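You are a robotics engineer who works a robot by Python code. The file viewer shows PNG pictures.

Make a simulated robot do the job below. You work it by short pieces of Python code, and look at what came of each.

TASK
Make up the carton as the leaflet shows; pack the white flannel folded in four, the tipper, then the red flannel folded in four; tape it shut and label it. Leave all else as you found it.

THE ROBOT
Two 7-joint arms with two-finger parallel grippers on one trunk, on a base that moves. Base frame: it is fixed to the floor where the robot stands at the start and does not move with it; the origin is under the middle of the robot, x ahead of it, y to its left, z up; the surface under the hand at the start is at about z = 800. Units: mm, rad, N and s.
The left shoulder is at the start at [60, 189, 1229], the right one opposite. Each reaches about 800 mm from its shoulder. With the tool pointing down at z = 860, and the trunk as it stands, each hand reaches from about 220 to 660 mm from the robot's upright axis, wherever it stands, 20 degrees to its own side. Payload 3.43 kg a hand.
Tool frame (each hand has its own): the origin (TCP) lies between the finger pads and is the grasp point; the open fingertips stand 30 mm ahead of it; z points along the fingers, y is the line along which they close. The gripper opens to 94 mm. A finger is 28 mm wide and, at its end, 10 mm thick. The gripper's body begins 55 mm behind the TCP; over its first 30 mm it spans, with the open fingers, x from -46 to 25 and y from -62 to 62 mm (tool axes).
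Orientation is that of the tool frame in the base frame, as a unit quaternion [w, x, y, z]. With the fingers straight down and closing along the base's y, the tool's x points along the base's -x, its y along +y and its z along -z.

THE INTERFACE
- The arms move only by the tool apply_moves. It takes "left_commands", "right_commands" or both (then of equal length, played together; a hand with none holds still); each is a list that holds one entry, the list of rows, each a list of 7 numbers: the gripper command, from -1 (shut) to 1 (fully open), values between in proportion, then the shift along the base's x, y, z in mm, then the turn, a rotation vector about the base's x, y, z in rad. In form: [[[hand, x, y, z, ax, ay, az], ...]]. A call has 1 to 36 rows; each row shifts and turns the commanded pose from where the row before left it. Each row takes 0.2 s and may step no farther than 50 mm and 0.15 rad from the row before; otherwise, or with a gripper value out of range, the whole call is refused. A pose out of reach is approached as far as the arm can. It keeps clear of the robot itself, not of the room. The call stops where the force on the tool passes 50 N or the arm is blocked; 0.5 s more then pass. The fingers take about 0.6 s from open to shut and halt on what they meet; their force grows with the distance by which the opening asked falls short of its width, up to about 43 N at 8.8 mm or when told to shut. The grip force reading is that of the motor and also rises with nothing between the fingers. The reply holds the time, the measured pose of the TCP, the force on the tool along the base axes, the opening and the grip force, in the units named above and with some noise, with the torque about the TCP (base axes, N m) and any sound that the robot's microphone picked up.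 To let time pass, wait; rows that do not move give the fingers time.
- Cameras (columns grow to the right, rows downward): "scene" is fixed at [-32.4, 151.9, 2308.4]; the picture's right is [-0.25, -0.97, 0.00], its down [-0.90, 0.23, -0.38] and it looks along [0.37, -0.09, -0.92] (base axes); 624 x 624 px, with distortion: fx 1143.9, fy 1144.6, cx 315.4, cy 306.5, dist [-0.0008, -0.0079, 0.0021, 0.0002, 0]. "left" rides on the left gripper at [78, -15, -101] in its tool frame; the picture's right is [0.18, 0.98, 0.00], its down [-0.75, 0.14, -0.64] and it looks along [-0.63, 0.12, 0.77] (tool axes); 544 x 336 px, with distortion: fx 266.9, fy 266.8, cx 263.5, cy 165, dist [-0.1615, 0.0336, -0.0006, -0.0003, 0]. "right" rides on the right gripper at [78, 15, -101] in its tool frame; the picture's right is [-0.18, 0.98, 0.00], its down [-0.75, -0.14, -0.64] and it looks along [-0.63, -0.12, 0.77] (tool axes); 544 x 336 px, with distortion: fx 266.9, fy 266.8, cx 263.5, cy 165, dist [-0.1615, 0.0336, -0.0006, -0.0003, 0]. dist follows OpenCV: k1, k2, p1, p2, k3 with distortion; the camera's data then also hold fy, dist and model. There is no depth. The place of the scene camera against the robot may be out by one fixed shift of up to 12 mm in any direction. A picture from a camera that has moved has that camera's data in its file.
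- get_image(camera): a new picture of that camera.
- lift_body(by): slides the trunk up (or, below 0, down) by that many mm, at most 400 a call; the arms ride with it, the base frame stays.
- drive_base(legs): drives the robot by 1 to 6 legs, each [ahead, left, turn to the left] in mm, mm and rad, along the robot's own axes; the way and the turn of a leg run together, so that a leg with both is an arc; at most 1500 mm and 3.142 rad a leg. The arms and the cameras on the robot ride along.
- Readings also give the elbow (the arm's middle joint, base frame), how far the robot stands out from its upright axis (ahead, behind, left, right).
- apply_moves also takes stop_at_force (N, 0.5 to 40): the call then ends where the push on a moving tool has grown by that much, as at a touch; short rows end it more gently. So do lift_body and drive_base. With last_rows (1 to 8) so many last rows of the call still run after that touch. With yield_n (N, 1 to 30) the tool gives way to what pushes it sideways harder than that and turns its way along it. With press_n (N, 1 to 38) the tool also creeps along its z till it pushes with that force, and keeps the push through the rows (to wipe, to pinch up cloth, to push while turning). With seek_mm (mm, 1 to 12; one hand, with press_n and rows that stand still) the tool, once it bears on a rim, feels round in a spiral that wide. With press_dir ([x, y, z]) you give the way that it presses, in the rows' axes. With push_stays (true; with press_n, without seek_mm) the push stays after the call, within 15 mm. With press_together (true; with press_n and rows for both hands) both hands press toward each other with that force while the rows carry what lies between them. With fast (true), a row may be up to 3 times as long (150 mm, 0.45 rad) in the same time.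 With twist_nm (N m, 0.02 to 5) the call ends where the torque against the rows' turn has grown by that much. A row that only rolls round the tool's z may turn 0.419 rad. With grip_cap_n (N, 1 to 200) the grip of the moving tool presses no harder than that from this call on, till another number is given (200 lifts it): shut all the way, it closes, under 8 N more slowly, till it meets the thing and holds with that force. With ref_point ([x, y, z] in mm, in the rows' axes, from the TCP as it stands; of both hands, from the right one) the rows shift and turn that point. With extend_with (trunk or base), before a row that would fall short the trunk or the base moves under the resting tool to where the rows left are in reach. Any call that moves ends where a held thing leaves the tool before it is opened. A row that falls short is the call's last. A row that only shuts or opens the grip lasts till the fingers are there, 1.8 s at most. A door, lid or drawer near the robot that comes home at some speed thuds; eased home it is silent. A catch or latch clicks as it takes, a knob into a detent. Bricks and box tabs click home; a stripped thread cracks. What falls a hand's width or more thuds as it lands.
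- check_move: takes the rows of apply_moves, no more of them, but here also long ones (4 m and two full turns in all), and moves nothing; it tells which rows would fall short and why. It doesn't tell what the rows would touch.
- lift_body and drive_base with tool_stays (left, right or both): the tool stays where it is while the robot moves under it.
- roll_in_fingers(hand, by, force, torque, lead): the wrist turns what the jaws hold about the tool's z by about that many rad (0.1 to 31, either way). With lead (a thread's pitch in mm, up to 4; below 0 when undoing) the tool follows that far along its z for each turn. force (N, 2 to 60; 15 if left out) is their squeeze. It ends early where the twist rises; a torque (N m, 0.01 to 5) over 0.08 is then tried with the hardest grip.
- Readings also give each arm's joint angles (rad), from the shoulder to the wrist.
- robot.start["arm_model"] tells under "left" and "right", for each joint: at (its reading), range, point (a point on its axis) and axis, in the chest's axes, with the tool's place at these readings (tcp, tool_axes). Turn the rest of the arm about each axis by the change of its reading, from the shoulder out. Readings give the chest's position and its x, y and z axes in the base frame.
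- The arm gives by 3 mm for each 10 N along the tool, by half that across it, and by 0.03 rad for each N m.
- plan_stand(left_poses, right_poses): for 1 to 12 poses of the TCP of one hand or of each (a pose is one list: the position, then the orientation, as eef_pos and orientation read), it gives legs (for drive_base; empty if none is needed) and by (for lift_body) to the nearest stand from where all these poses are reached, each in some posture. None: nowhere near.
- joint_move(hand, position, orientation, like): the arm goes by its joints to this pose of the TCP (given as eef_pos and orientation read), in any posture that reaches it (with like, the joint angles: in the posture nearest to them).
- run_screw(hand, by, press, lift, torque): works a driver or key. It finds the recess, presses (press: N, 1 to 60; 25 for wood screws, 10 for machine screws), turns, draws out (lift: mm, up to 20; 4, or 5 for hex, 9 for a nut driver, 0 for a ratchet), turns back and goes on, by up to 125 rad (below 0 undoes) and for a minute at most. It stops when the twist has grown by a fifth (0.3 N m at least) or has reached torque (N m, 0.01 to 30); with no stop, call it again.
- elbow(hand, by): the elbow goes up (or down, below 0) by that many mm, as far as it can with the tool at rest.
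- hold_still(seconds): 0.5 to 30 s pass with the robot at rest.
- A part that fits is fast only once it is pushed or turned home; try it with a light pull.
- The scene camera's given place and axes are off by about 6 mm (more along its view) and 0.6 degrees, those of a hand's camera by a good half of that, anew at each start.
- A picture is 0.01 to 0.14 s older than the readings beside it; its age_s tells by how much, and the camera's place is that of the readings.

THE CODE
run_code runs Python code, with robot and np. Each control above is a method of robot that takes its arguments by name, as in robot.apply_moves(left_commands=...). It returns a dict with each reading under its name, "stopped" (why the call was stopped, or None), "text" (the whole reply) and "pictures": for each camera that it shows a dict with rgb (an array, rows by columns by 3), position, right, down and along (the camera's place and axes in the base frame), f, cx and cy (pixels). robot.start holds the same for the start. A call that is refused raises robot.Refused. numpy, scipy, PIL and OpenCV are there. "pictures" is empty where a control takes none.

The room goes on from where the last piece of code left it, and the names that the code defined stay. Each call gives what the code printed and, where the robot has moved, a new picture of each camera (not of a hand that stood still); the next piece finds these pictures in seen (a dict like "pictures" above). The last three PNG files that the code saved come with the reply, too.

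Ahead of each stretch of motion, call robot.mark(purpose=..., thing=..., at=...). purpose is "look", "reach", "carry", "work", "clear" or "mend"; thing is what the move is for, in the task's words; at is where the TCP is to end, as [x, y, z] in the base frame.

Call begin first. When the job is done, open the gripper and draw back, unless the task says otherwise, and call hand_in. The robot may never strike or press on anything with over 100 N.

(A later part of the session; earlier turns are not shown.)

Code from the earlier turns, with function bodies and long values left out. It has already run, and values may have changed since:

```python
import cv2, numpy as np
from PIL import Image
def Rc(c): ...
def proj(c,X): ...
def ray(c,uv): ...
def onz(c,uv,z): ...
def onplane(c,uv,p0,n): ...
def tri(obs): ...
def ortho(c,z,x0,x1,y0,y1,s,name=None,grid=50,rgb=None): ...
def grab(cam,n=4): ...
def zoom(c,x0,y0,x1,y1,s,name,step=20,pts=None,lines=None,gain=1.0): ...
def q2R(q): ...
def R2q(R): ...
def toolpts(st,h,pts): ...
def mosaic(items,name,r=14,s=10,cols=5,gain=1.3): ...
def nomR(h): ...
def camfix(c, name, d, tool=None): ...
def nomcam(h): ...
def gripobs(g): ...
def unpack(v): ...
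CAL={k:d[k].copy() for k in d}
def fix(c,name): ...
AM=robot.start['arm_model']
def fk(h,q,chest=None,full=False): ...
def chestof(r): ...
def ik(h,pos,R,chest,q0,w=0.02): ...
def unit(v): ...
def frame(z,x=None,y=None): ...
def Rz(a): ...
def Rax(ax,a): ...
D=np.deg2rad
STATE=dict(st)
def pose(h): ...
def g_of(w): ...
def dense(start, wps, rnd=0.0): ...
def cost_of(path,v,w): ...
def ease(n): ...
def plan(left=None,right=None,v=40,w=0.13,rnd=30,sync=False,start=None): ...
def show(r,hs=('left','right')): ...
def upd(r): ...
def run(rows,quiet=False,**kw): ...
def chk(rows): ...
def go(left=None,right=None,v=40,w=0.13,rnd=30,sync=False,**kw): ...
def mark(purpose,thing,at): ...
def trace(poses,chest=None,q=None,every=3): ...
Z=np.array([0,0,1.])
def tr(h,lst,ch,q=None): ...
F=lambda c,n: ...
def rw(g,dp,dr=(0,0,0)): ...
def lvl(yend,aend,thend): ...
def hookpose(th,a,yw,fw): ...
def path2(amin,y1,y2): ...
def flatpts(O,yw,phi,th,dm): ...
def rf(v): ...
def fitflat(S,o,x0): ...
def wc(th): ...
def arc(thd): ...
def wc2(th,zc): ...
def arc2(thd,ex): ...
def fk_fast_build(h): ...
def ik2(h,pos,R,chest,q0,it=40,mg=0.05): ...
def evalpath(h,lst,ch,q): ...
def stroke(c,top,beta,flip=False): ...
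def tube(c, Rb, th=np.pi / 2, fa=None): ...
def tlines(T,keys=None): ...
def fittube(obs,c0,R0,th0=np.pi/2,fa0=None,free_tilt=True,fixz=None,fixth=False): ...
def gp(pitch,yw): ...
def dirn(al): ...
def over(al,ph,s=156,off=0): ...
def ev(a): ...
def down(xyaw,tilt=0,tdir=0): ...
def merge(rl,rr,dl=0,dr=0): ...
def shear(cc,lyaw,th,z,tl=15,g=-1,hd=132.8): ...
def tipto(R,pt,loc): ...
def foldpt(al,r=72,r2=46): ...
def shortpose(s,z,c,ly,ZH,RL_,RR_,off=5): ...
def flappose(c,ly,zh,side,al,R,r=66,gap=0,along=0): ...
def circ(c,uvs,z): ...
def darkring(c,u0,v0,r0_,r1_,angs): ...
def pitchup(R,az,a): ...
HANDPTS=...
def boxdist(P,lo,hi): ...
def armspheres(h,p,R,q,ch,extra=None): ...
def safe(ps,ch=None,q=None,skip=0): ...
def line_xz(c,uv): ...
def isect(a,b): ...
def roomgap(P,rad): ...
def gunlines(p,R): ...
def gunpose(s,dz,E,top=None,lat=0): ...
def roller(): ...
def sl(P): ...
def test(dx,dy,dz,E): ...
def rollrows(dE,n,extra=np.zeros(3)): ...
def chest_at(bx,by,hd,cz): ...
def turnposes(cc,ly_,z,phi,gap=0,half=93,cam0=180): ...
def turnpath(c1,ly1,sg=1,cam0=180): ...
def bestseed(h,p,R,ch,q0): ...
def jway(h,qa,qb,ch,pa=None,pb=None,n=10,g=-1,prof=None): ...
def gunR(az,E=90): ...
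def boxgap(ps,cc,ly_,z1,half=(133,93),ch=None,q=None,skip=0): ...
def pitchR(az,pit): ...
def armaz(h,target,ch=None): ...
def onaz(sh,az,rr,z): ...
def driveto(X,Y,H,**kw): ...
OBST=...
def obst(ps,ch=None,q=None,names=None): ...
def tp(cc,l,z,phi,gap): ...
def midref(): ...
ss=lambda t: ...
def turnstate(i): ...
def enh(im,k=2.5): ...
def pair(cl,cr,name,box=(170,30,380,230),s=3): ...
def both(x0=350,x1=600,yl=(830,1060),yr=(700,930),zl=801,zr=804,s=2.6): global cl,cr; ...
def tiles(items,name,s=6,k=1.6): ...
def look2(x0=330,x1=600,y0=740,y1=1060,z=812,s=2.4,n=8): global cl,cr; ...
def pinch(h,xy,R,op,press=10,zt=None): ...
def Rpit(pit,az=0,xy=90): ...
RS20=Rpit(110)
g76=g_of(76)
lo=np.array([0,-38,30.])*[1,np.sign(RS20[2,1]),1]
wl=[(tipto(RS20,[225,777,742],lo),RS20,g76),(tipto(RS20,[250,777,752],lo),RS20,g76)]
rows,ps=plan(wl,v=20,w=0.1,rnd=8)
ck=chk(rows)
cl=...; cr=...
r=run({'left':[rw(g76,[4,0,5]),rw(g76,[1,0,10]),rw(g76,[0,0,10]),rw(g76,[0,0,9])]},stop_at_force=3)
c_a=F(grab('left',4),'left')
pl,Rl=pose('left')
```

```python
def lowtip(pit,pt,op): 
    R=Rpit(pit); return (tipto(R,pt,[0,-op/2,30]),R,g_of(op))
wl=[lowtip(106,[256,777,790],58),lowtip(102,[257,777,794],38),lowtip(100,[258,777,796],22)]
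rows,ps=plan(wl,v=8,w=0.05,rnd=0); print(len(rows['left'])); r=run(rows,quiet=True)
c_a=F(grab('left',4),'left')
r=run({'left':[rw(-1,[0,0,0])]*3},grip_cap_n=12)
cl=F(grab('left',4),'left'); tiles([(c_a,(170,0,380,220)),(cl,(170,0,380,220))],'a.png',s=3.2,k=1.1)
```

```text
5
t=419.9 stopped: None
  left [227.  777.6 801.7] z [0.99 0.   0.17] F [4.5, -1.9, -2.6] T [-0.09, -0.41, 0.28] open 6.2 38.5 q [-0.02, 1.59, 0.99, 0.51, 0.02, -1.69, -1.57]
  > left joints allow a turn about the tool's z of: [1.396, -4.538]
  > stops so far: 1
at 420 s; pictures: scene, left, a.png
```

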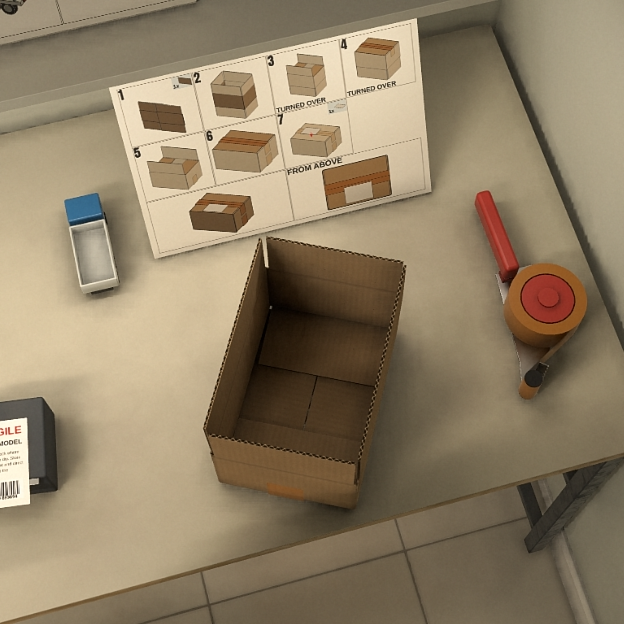

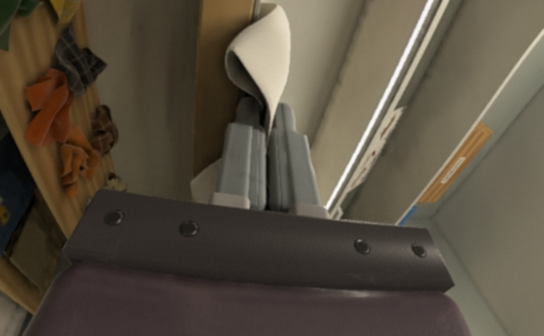

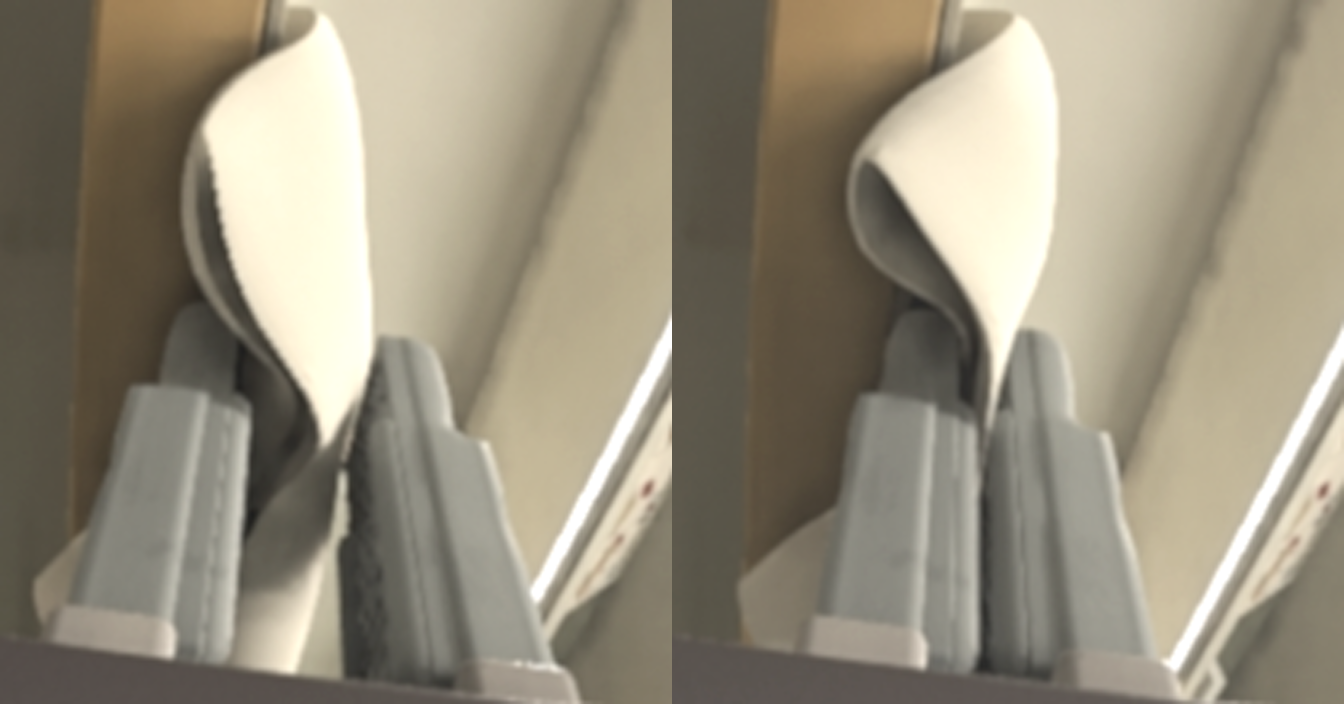

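```python
T=lambda pit,pt:(tipto(Rpit(pit),pt,[0,0,30]),Rpit(pit),-1)
wl=[T(92,[260,777.5,830]),T(68,[285,777.5,880]),T(40,[315,777.5,925]),T(25,[325,777.5,960])]
pr,Rr=pose('right')
rows,ps=plan(wl,[(np.array([200,440,1010.]),down(-140,15,50),g_of(85))],v=24,w=0.11); ck=chk(rows); safe(ps)
mark('carry','white flannel',wl[-1][0])
if 'every row' in ck['text']:
    r=run(rows); r=robot.hold_still(seconds=0.5); upd(r); cl=F(grab('left',6),'left'); cr=F(grab('right',6),'right'); pair(cl,cr,'b.png',(0,0,544,336),1.4)
```

```text
13 rows: every row is in reach
gaps {('left', 'table'): (16, 0)}
t=426.4 stopped: None
  left [312.6 777.  987.1] z [ 0.43 -0.   -0.9 ] F [1.2, -0.5, -0.9] T [0.04, 0.11, 0.03] open 6.2 38.3 q [-0.01, 0.63, 0.55, 1.22, 0.0, 0.3, -1.56]
  right [ 200.3  440.5 1010.7] z [ 0.16  0.2  -0.97] F [0.1, 0.1, -0.1] T [0.01, 0.01, 0.0] open 83.5 0.1 q [0.01, 0.58, 0.2, 1.77, 0.45, 0.47, -1.09]
  > left joints allow a turn about the tool's z of: [1.396, -4.538]
  > right joints allow a turn about the tool's z of: [4.014, -1.92]
  > stops so far: 1
at 429 s; pictures: scene, right, left, b.png
```

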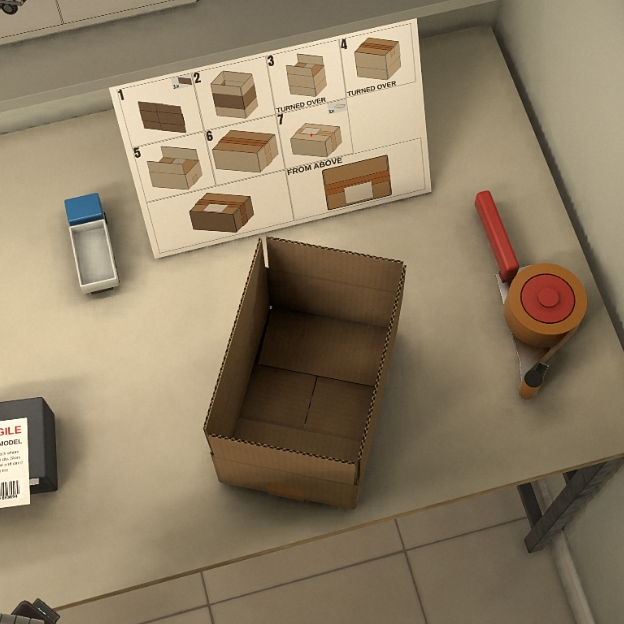

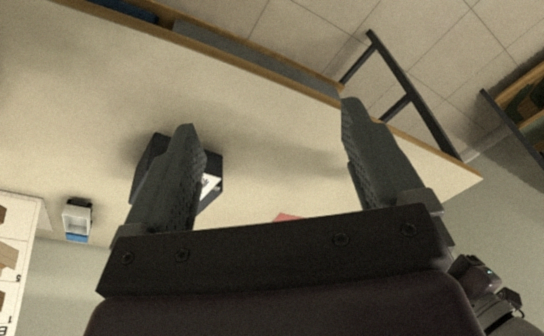

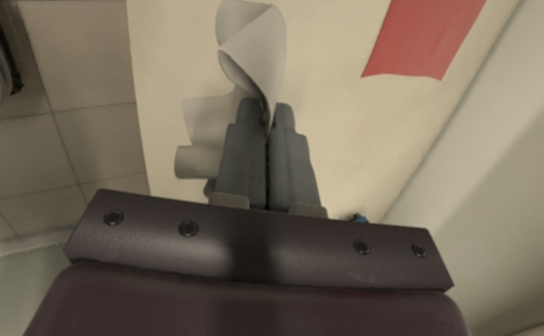

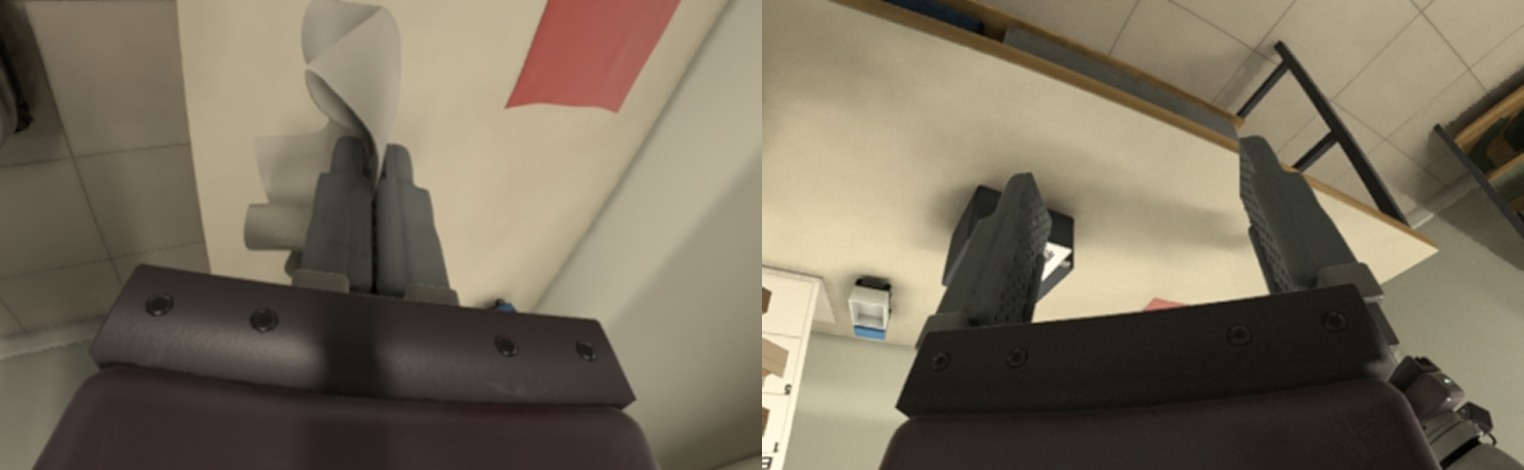

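```python
cr=F(grab('right',16),'right'); cs=F(grab('scene',8),'scene')
zoom(cr,50,185,110,255,12,'a.png',step=10)
# earlier side view of the tipper
zoom(cs,50,180,140,305,7,'b.png',step=10)
print([onz(cr,(300,50),z).round() for z in (100,200,300,400)]); print([onz(cr,(338,85),z).round() for z in (100,200,300,400)])
```

```text
[array([492., 876., 100.]), array([453., 826., 200.]), array([415., 776., 300.]), array([377., 726., 400.])]
[array([ 553., 1145.,  100.]), array([ 509., 1067.,  200.]), array([464., 990., 300.]), array([420., 912., 400.])]
at 434 s; pictures: a.png, b.png
```

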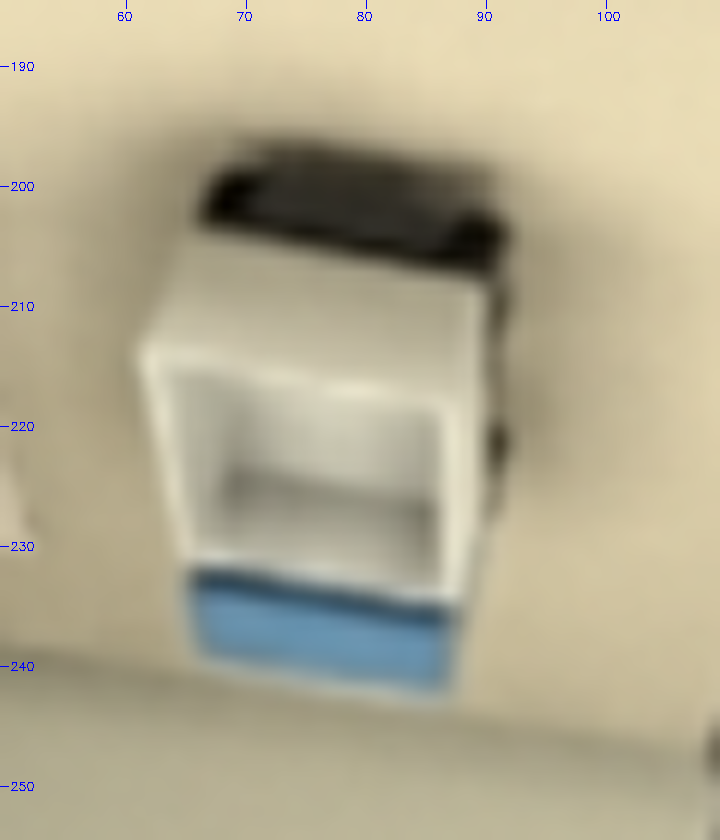

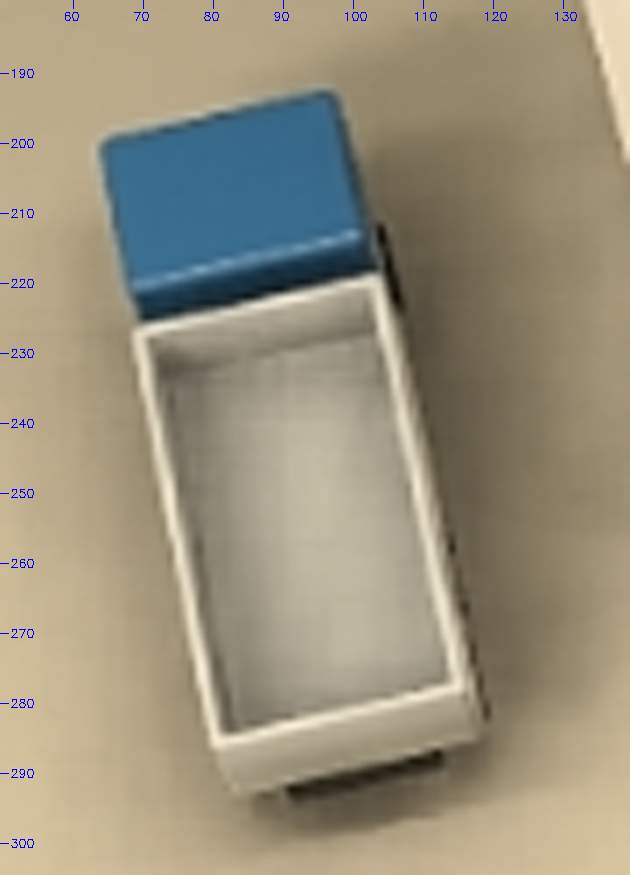

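```python
cs=grab('scene',4); cr=grab('right',4); cl=grab('left',2)
Image.fromarray(cs['rgb']).resize((1248,1248),Image.BICUBIC).save('s.png')
Image.fromarray(cr['rgb']).resize((1088,672),Image.BICUBIC).save('r.png')
Image.fromarray(cl['rgb']).resize((1088,672),Image.BICUBIC).save('l.png')
print(STATE['robot x, y, heading'],STATE['chest position'])
```

```text
[-299.4, 591.5, 0.0] [-297.3, 592.3, 1192.5]
at 437 s; pictures: s.png, r.png, l.png
```

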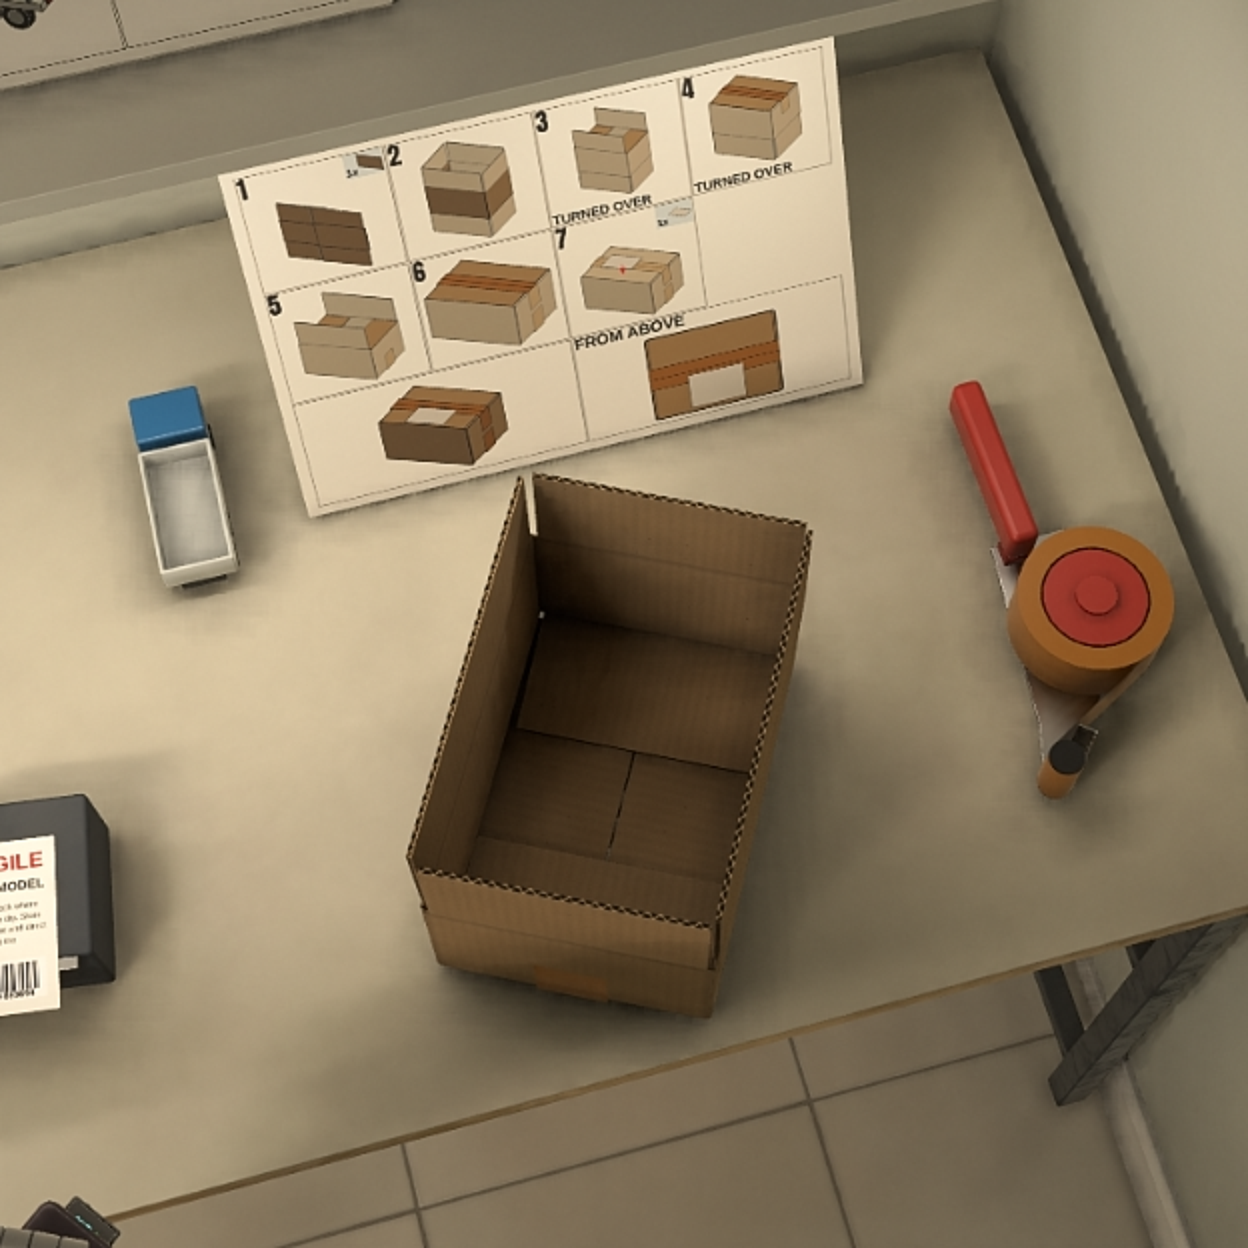

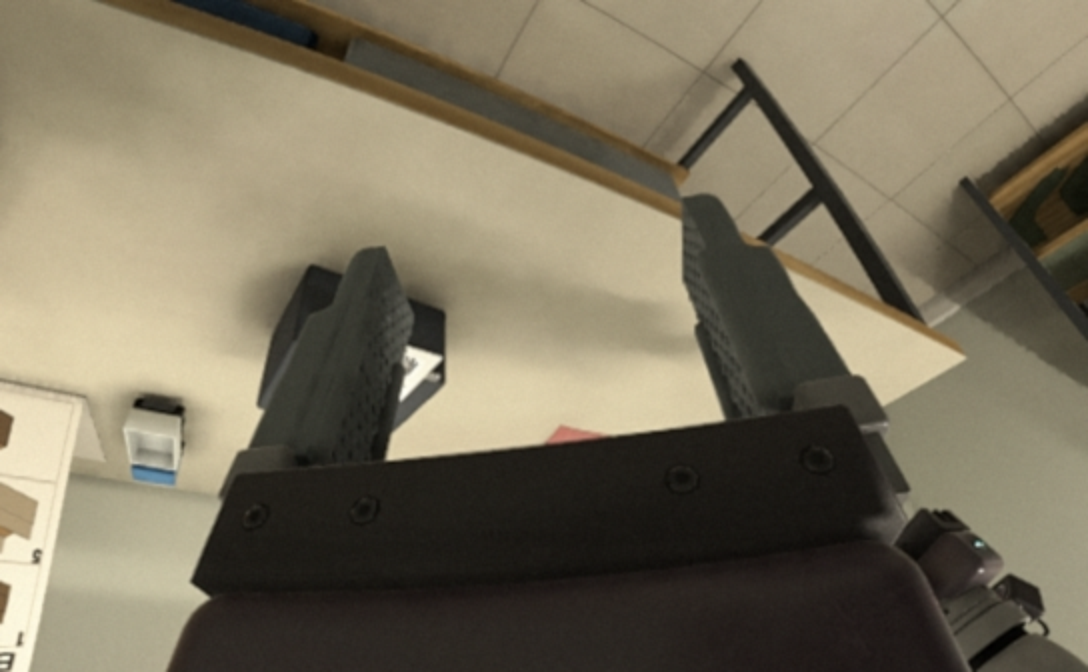

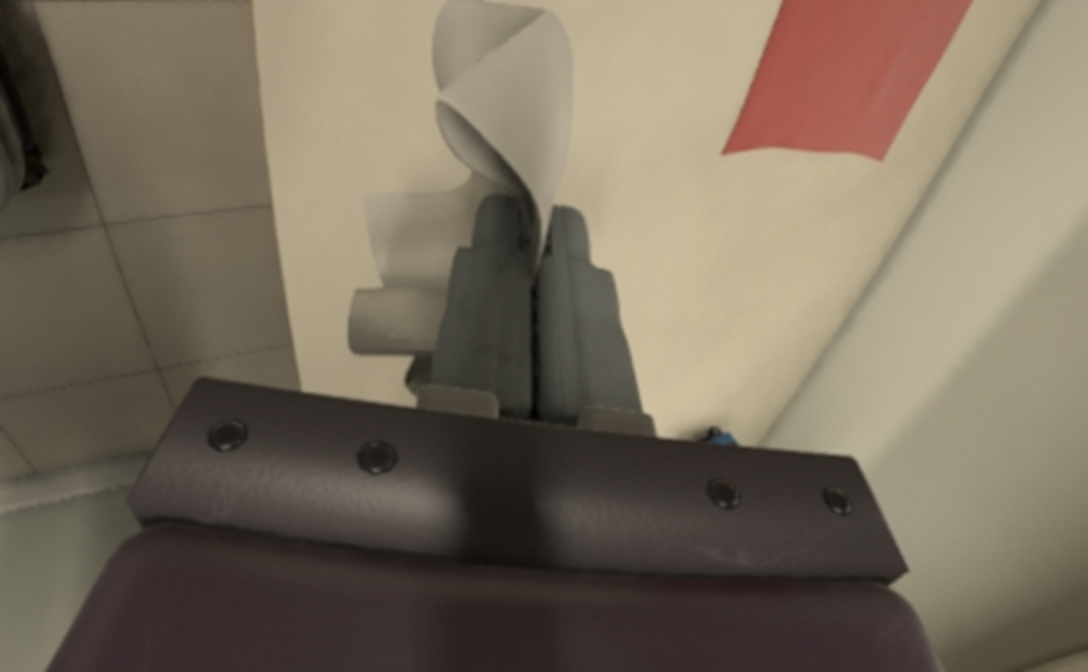

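```python
csf=F(cs,'scene'); crf=F(cr,'right')
zoom(cs,50,180,135,305,8,'a.png',step=10)
zoom(cr,45,185,110,255,12,'b.png',step=10)
prs=[((116,277),(61.5,213.5)),((80.5,286),(88,217.5)),((103.5,219),(65,231)),((69,226),(88,234.5)),((97,192.5),(66,239.5)),((64,200),(87,242.5))]
for a,b in prs:
    X,e=tri([(csf,a),(crf,b)]); print(X.round(1),np.round(e,1))
```

```text
[695.6 268.1 845.5] [0.4 0.4]
[695.  319.6 843.8] [1. 1.]
[789.5 269.4 847. ] [0.2 0.2]
[791.4 319.9 845.4] [0.7 0.7]
[831.  270.6 852.8] [0.1 0.1]
[831.1 319.1 851.9] [0.2 0.2]
at 437 s; pictures: a.png, b.png
```

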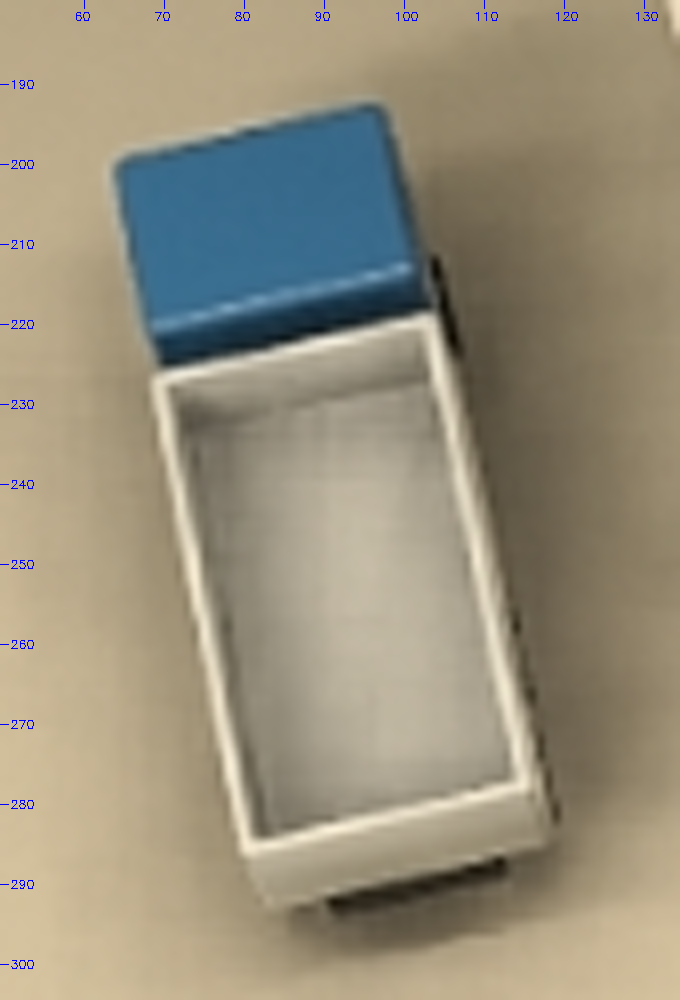

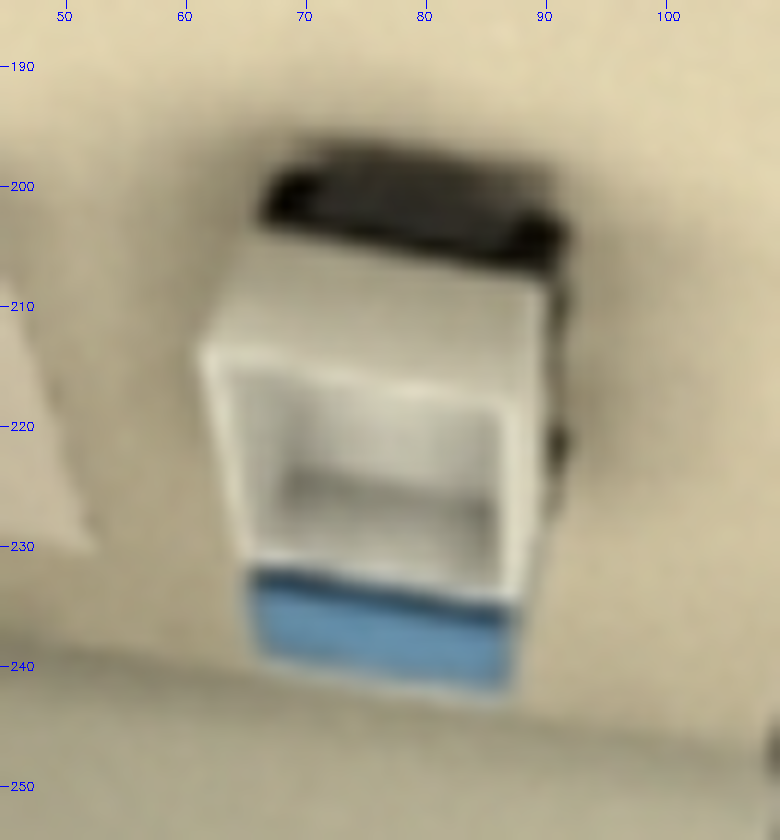

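```python
print(OBST, CAL)
for h in('left','right'): print(h,[np.round(j['range'],2).tolist() for j in robot.start['arm_model'][h]['joints']] if 'joints' in robot.start['arm_model'][h] else robot.start['arm_model'][h].keys())
zoom(cs,190,225,420,520,4,'a.png',step=20)
```

```text
{'disp': (array([395, 390, 800]), array([550, 510, 872])), 'tipper': (array([685, 262, 800]), array([850, 328, 860])), 'gun': (array([ 400, -362,  800]), array([ 710, -238,  860]))} {'left': array([ 0.775,  0.84 ,  3.355, -0.002, -0.001, -0.001]), 'right': array([-3.423, -3.622, -2.665,  0.001, -0.002,  0.004]), 'scene': array([-0.721, -5.701,  7.855, -0.013,  0.007,  0.005])}
left dict_keys(['at', 'range', 'point', 'axis', 'slides', 'tcp', 'tool_axes'])
right dict_keys(['at', 'range', 'point', 'axis', 'slides', 'tcp', 'tool_axes'])
at 437 s; pictures: a.png
```

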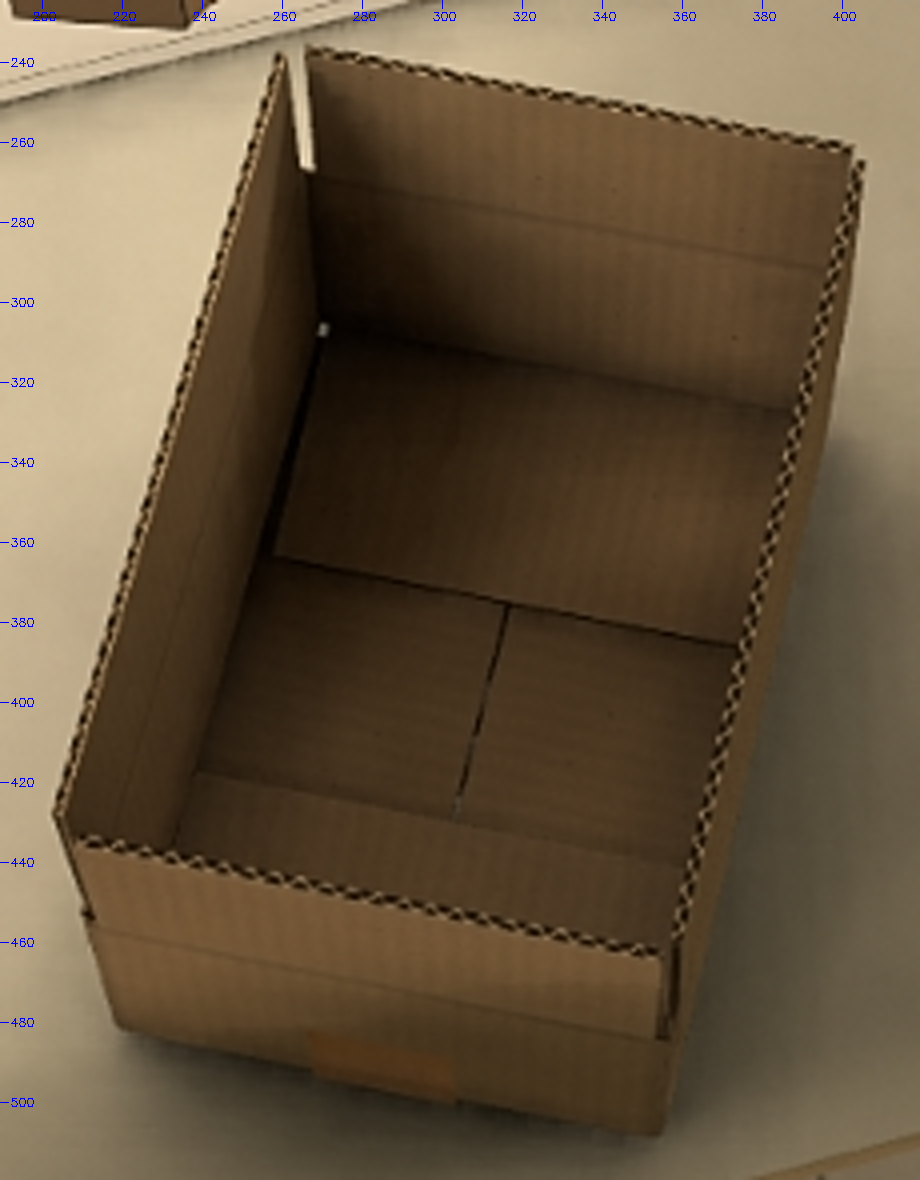

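```python
print(HANDPTS.round(0).tolist()); print(np.round(AM['right']['range'],2).tolist(), np.round(AM['left']['range'],2).tolist())
pts={'farL':(266,237),'farR':(402.5,262),'Lfar':(259.5,238.5),'Lnear':(204,428),'Rfar':(404.5,265),'Rnear':(358,459),'nearL':(208.5,434.5),'nearR':(354.5,463)}
PP={k:onz(csf,v,1024) for k,v in pts.items()}
for k in PP: print(k,PP[k].round(1))
cc=np.mean(list(PP.values()),0); d=(PP['Lfar']-PP['Lnear'])+(PP['Rfar']-PP['Rnear']); print(cc,np.degrees(np.arctan2(d[1],d[0])))
a=onz(csf,(218.5,481.5),800); b=onz(csf,(355,508.5),800); print(a,b,np.linalg.norm(a-b),np.degrees(np.arctan2(*(a-b)[1::-1]))-90, (a+b)/2+131.5*ev(-24))
print(onz(csf,(316.5,376),804),onz(csf,(303,428),804))
```

```text
[[-46.0, -62.0, -55.0], [-46.0, -62.0, -85.0], [-46.0, 62.0, -55.0], [-46.0, 62.0, -85.0], [25.0, -62.0, -55.0], [25.0, -62.0, -85.0], [25.0, 62.0, -55.0], [25.0, 62.0, -85.0], [-14.0, -12.0, 30.0], [-14.0, 12.0, 30.0], [14.0, -12.0, 30.0], [14.0, 12.0, 30.0], [100.0, 0.0, -101.0], [100.0, 0.0, -135.0], [78.0, 30.0, -115.0], [78.0, -30.0, -115.0]]
[[-2.25, 2.25], [-0.31, 2.71], [-0.45, 1.66], [0.03, 2.57], [-2.86, 2.86], [-2.01, 0.96], [-3.0, 3.0]] [[-2.25, 2.25], [-0.31, 2.71], [-0.45, 1.66], [0.03, 2.57], [-2.86, 2.86], [-2.01, 0.96], [-3.0, 3.0]]
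farL [ 616.2   61.8 1024. ]
farR [ 541.6  -94.4 1024. ]
Lfar [ 616.1   70.1 1024. ]
Lnear [ 391.7  187.2 1024. ]
Rfar [ 537.1  -95.7 1024. ]
Rnear [ 312.6   22.7 1024. ]
nearL [ 382.7  183.7 1024. ]
nearR [ 309.    27.8 1024. ]
[ 463.377   45.421 1024.   ] -27.678871783588896
[386.676 189.849 800.   ] [307.18   21.383 800.   ] 186.28057614100192 -25.26168878831777 [467.06  52.13 800.  ]
[499.039  26.561 804.   ] [430.586  62.466 804.   ]
at 437 s; pictures: none, as the robot has not moved
```

```python
print(robot.start['chest position'])
c=np.array([464.,45,0]); ly=-27; e1=ev(ly); e2=ev(ly+90)
def B(s,l,z): return c+s*e1+l*e2+z*Z
WALLS={'near':([-130,-90,800],[-127,90,1025]),'far':([127,-90,800],[130,90,1025]),'left':([-130,87,800],[130,90,1025]),'right':([-130,-90,800],[130,-87,1025])}
def hollow(h,lst,ch,q,extra=None,verbose=False):
    out={}; q=np.array(q); wk=0
    for i,(p,R,*_) in enumerate(lst):
        q,e,P,rad=armspheres(h,p,R,q,ch,extra); wk=max(wk,e); Pl=(P-c)@Rz(D(ly))
        for k,(lo,hi) in WALLS.items():
            # signed for hand points that lie beyond the wall below the rim
            d=boxdist(Pl,np.array(lo),np.array(hi))-rad
            ax=0 if k in('near','far') else 1; sg=1 if k in('far','left') else -1; lim=127 if ax==0 else 87
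            inside=(Pl[:,2]<1025)&(np.arange(len(P))>=12)&(abs(Pl[:,1-ax])<(95 if ax==0 else 135))
            d=np.where(inside,lim-sg*Pl[:,ax]-rad,d)
            j=int(np.argmin(d))
            if d[j]<out.get(k,(1e9,))[0]: out[k]=(round(float(d[j])),i,j)
    return out,round(wk,1),q
def layL(s,l,z,pit,dy=0):
    R=Rax(e2,-D(pit))@down(ly+90+dy); return (tipto(R,B(s,l,z),[0,0,30]),R)
qL=np.array(STATE['left_joint angles']); qR=np.array(STATE['right_joint angles'])
for bx,by,hd,cz in [(20,30,0,1200),(60,30,0,1250),(60,30,0,1300),(100,30,0,1300),(100,30,0,1350),(100,100,-15,1300),(60,150,-20,1300)]:
    ch=chest_at(bx,by,hd,cz)
    lst=[layL(60,-18,1150,10),layL(60,-18,1000,10),layL(60,-18,900,10),layL(20,-18,840,15),layL(-15,-18,812,18)]
    e,q0=bestseed('left',*lst[0],ch,qL)
    o,wk,q=hollow('left',lst,ch,q0); print((bx,by,hd,cz),'L',o,wk,q.round(2))
    R=Rax(e2,-D(8))@down(ly+180); lst=[(B(15,-10,z),R) for z in (1110,1000,900,845)]
    e,q0=bestseed('right',*lst[0],ch,qR)
    o,wk,q=hollow('right',lst,ch,q0); print('      R',o,wk,q.round(2))
```

```text
[1.6, 0.5, 1228.4]
(20, 30, 0, 1200) L {'near': (-9, 4, 11), 'far': (18, 2, 16), 'left': (2, 4, 26), 'right': (20, 4, 11)} 7.2 [-0.46  1.02  0.19  1.91 -0.01 -0.3  -1.57]
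      R {'near': (21, 2, 27), 'far': (71, 2, 14), 'left': (32, 2, 21), 'right': (12, 2, 14)} 0.0 [-0.5   1.01  0.31  1.48 -0.42  0.29  1.37]
(60, 30, 0, 1250) L {'near': (-9, 4, 11), 'far': (18, 2, 16), 'left': (2, 4, 26), 'right': (20, 4, 11)} 0.1 [-0.52  0.73  1.03  1.35  0.05 -0.28 -1.57]
      R {'near': (21, 2, 27), 'far': (71, 2, 14), 'left': (32, 2, 21), 'right': (12, 2, 14)} 0.1 [-0.55  1.06  0.43  1.46 -0.78  0.17  1.79]
(60, 30, 0, 1300) L {'near': (-9, 4, 11), 'far': (18, 2, 16), 'left': (2, 4, 26), 'right': (20, 4, 11)} 0.2 [-0.52  0.94  0.99  1.21  0.05 -0.31 -1.57]
      R {'near': (21, 2, 27), 'far': (71, 2, 14), 'left': (32, 2, 21), 'right': (12, 2, 14)} 0.2 [-0.55  1.21  0.45  1.3  -0.85  0.16  1.86]
(100, 30, 0, 1300) L {'near': (-9, 4, 11), 'far': (18, 2, 16), 'left': (2, 4, 26), 'right': (20, 4, 11)} 0.1 [-0.6   0.69  1.5   0.87  0.16 -0.24 -1.61]
      R {'near': (21, 2, 27), 'far': (71, 2, 14), 'left': (32, 2, 21), 'right': (12, 2, 14)} 0.2 [-0.61  1.01  0.83  1.16 -0.99  0.15  2.06]
(100, 30, 0, 1350) L {'near': (-9, 4, 11), 'far': (18, 2, 16), 'left': (2, 4, 26), 'right': (20, 4, 11)} 0.2 [-0.6   0.92  1.61  0.46  0.24 -0.16 -1.69]
      R {'near': (21, 2, 27), 'far': (71, 2, 14), 'left': (32, 2, 21), 'right': (12, 2, 14)} 0.1 [-0.61  1.22  0.75  1.03 -1.06  0.14  2.13]
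(100, 100, -15, 1300) L {'near': (-9, 4, 11), 'far': (18, 2, 16), 'left': (2, 4, 26), 'right': (20, 4, 11)} 0.2 [-0.59  0.65  1.61  0.77 -2.56  0.21  1.36]
      R {'near': (21, 2, 27), 'far': (71, 2, 14), 'left': (32, 2, 21), 'right': (12, 2, 14)} 0.2 [-0.65  1.1   0.66  1.23 -1.01  0.13  1.86]
(60, 150, -20, 1300) L {'near': (-9, 4, 11), 'far': (18, 2, 16), 'left': (2, 4, 26), 'right': (20, 4, 11)} 0.1 [-0.53  0.73  1.61  0.5  -1.45  0.12  0.26]
      R {'near': (21, 2, 27), 'far': (71, 2, 14), 'left': (32, 2, 21), 'right': (12, 2, 14)} 0.2 [-0.57  1.32  0.25  1.34 -0.64  0.15  1.33]
at 437 s; pictures: none, as the robot has not moved
```

```python
zoom(cl,150,0,330,220,5,'a.png',step=20,gain=1.2)
def camat(h,p,R,c0=None):
    c0=c0 or (cr if h=='right' else cl); p0,R0=pose(h); A=R@R0.T; o=dict(c0)
    o['position']=p+A@(np.array(c0['position'])-p0)
    for k in('right','down','along'): o[k]=A@np.array(c0[k])
    return o
FL=np.array([[325,777,958],[325,717,958],[325,837,958],[325,717,868],[325,837,868]])
pR,RR=pose('right')
for p,R in [(pR,RR),(pR,down(-160,15,30)),(pR+[0,0,20],down(-165,25,20)),(pR+[-60,0,20],down(-165,25,20)),(pR+[-60,0,0],down(-160,30,30)),(pR,down(-150,30,40))]:
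    print(proj(camat('right',p,R),FL).round(0).tolist())
```

```text
[[406.0, 228.0], [383.0, 224.0], [425.0, 231.0], [365.0, 173.0], [406.0, 186.0]]
[[484.0, 191.0], [454.0, 192.0], [510.0, 191.0], [425.0, 139.0], [479.0, 144.0]]
[[491.0, 140.0], [460.0, 141.0], [519.0, 139.0], [433.0, 87.0], [490.0, 91.0]]
[[462.0, 160.0], [432.0, 163.0], [488.0, 158.0], [410.0, 113.0], [465.0, 113.0]]
[[435.0, 160.0], [408.0, 163.0], [459.0, 157.0], [388.0, 113.0], [438.0, 113.0]]
[[425.0, 160.0], [401.0, 161.0], [445.0, 160.0], [380.0, 108.0], [425.0, 115.0]]
at 437 s; pictures: a.png
```

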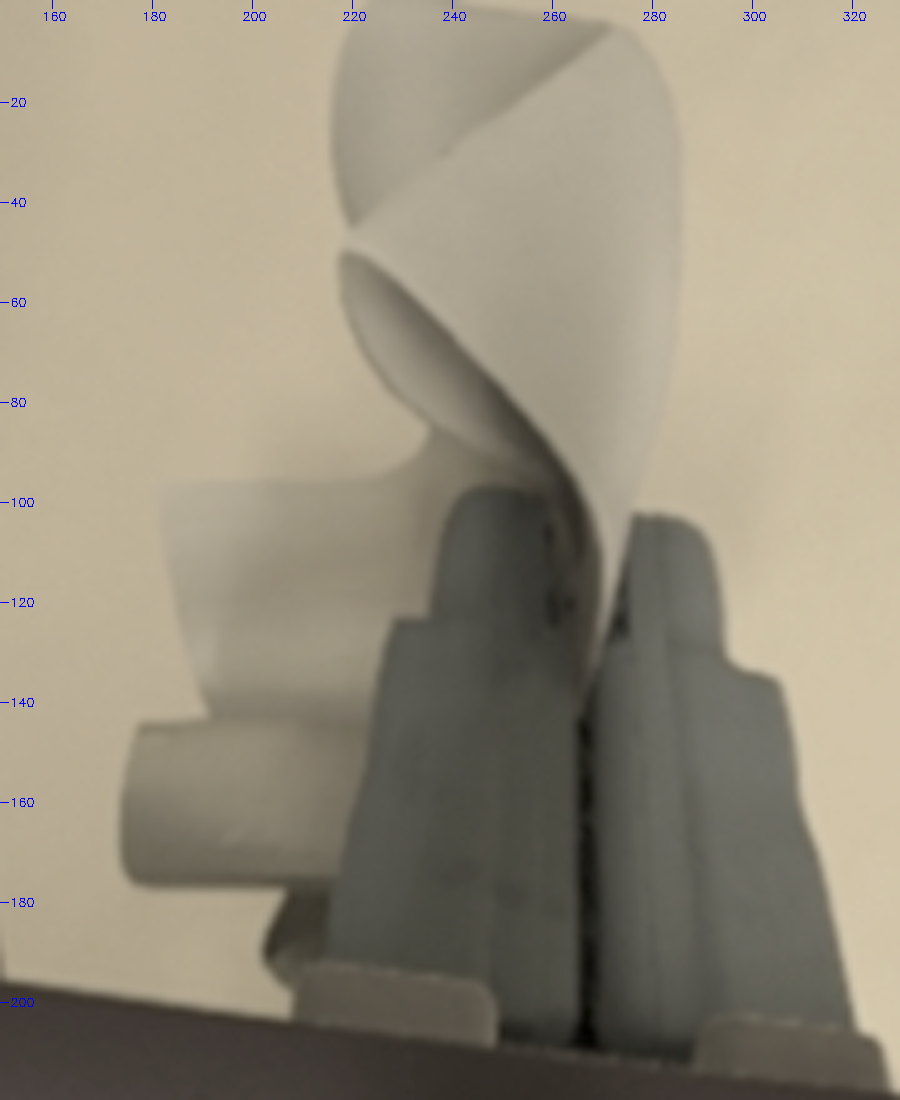

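```python
mark('reach','tipper',(762,294,838))
rows,ps=plan(right=[(pR+[5,-10,5],down(-166,21,18),g_of(80))]); safe(ps); r=run(rows)
cr2=grab('right',5); zoom(cr2,390,60,544,220,6,'a.png',step=20,gain=1.1)
```

```text
gaps {}
t=438.5 stopped: None
  right [ 205.5  430.7 1015.2] z [ 0.34  0.12 -0.93] F [0.2, -0.2, 0.0] T [0.05, 0.04, -0.01] open 80.5 0.0 q [-0.0, 0.5, 0.24, 1.89, 0.6, 0.2, -0.81]
  > right joints allow a turn about the tool's z of: [3.84, -2.443]
  > stops so far: 1
at 439 s; pictures: scene, right, a.png
```

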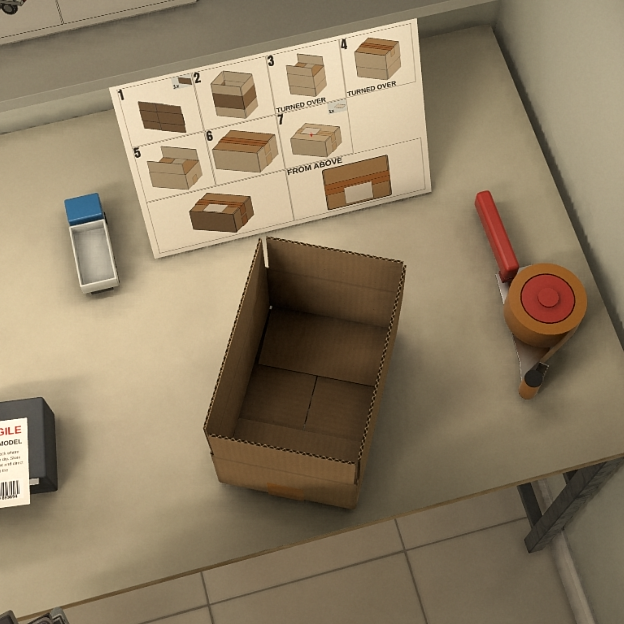

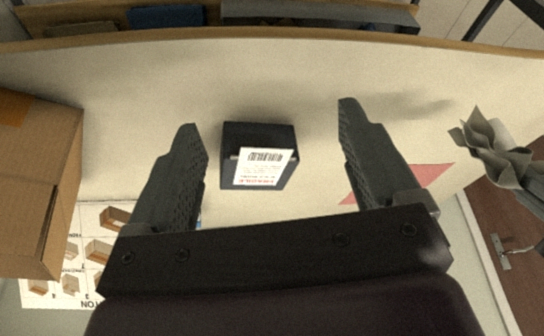

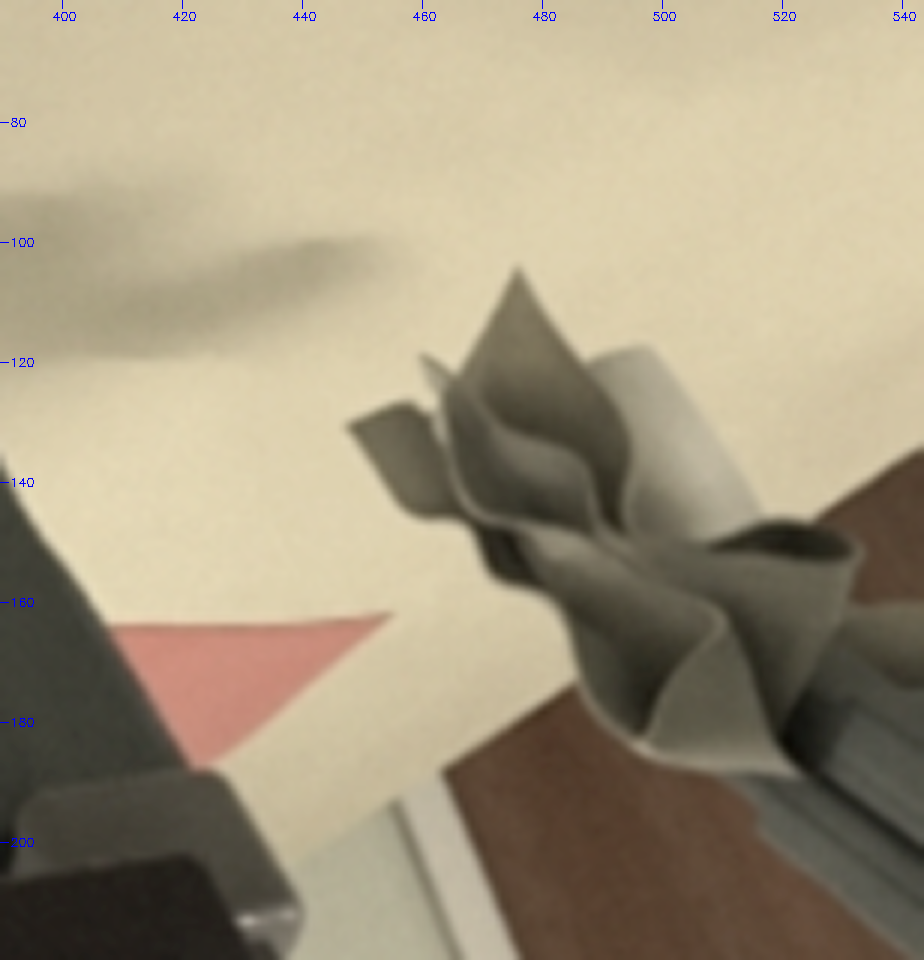

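```python
def vview(c,target,name,half=110,s=4,gain=1.2,grid=True):
    t=np.array(target,float); a=t-c['position']; a/=np.linalg.norm(a); r_=np.cross(a,Z); r_/=np.linalg.norm(r_); d_=np.cross(a,r_)
    u=np.arange(-half,half,1/s); U,V=np.meshgrid(u,u)
    uv=proj(c,t+U.ravel()[:,None]*r_+V.ravel()[:,None]*d_).astype(np.float32)
    im=cv2.remap(c['rgb'],uv[:,0].reshape(U.shape),uv[:,1].reshape(U.shape),cv2.INTER_CUBIC)
    im=np.clip(255*(im/255.)**(1/gain),0,255).astype(np.uint8)
    if grid:
        for k in range(-half//20*20+20,half,20):
            q=int((k+half)*s); cv2.line(im,(q,0),(q,8),(0,0,255),1); cv2.putText(im,str(k),(q-10,20),0,0.4,(0,0,255),1); cv2.line(im,(0,q),(8,q),(0,0,255),1); cv2.putText(im,str(-k),(10,q+4),0,0.4,(0,0,255),1)
    if name: Image.fromarray(im).save(name)
    return im,a,r_
_,a,r_=vview(cr2,(325,760,925),'a.png'); print(a,r_)
```

```text
[ 0.516  0.779 -0.357] [ 0.834 -0.552  0.   ]
at 439 s; pictures: a.png
```

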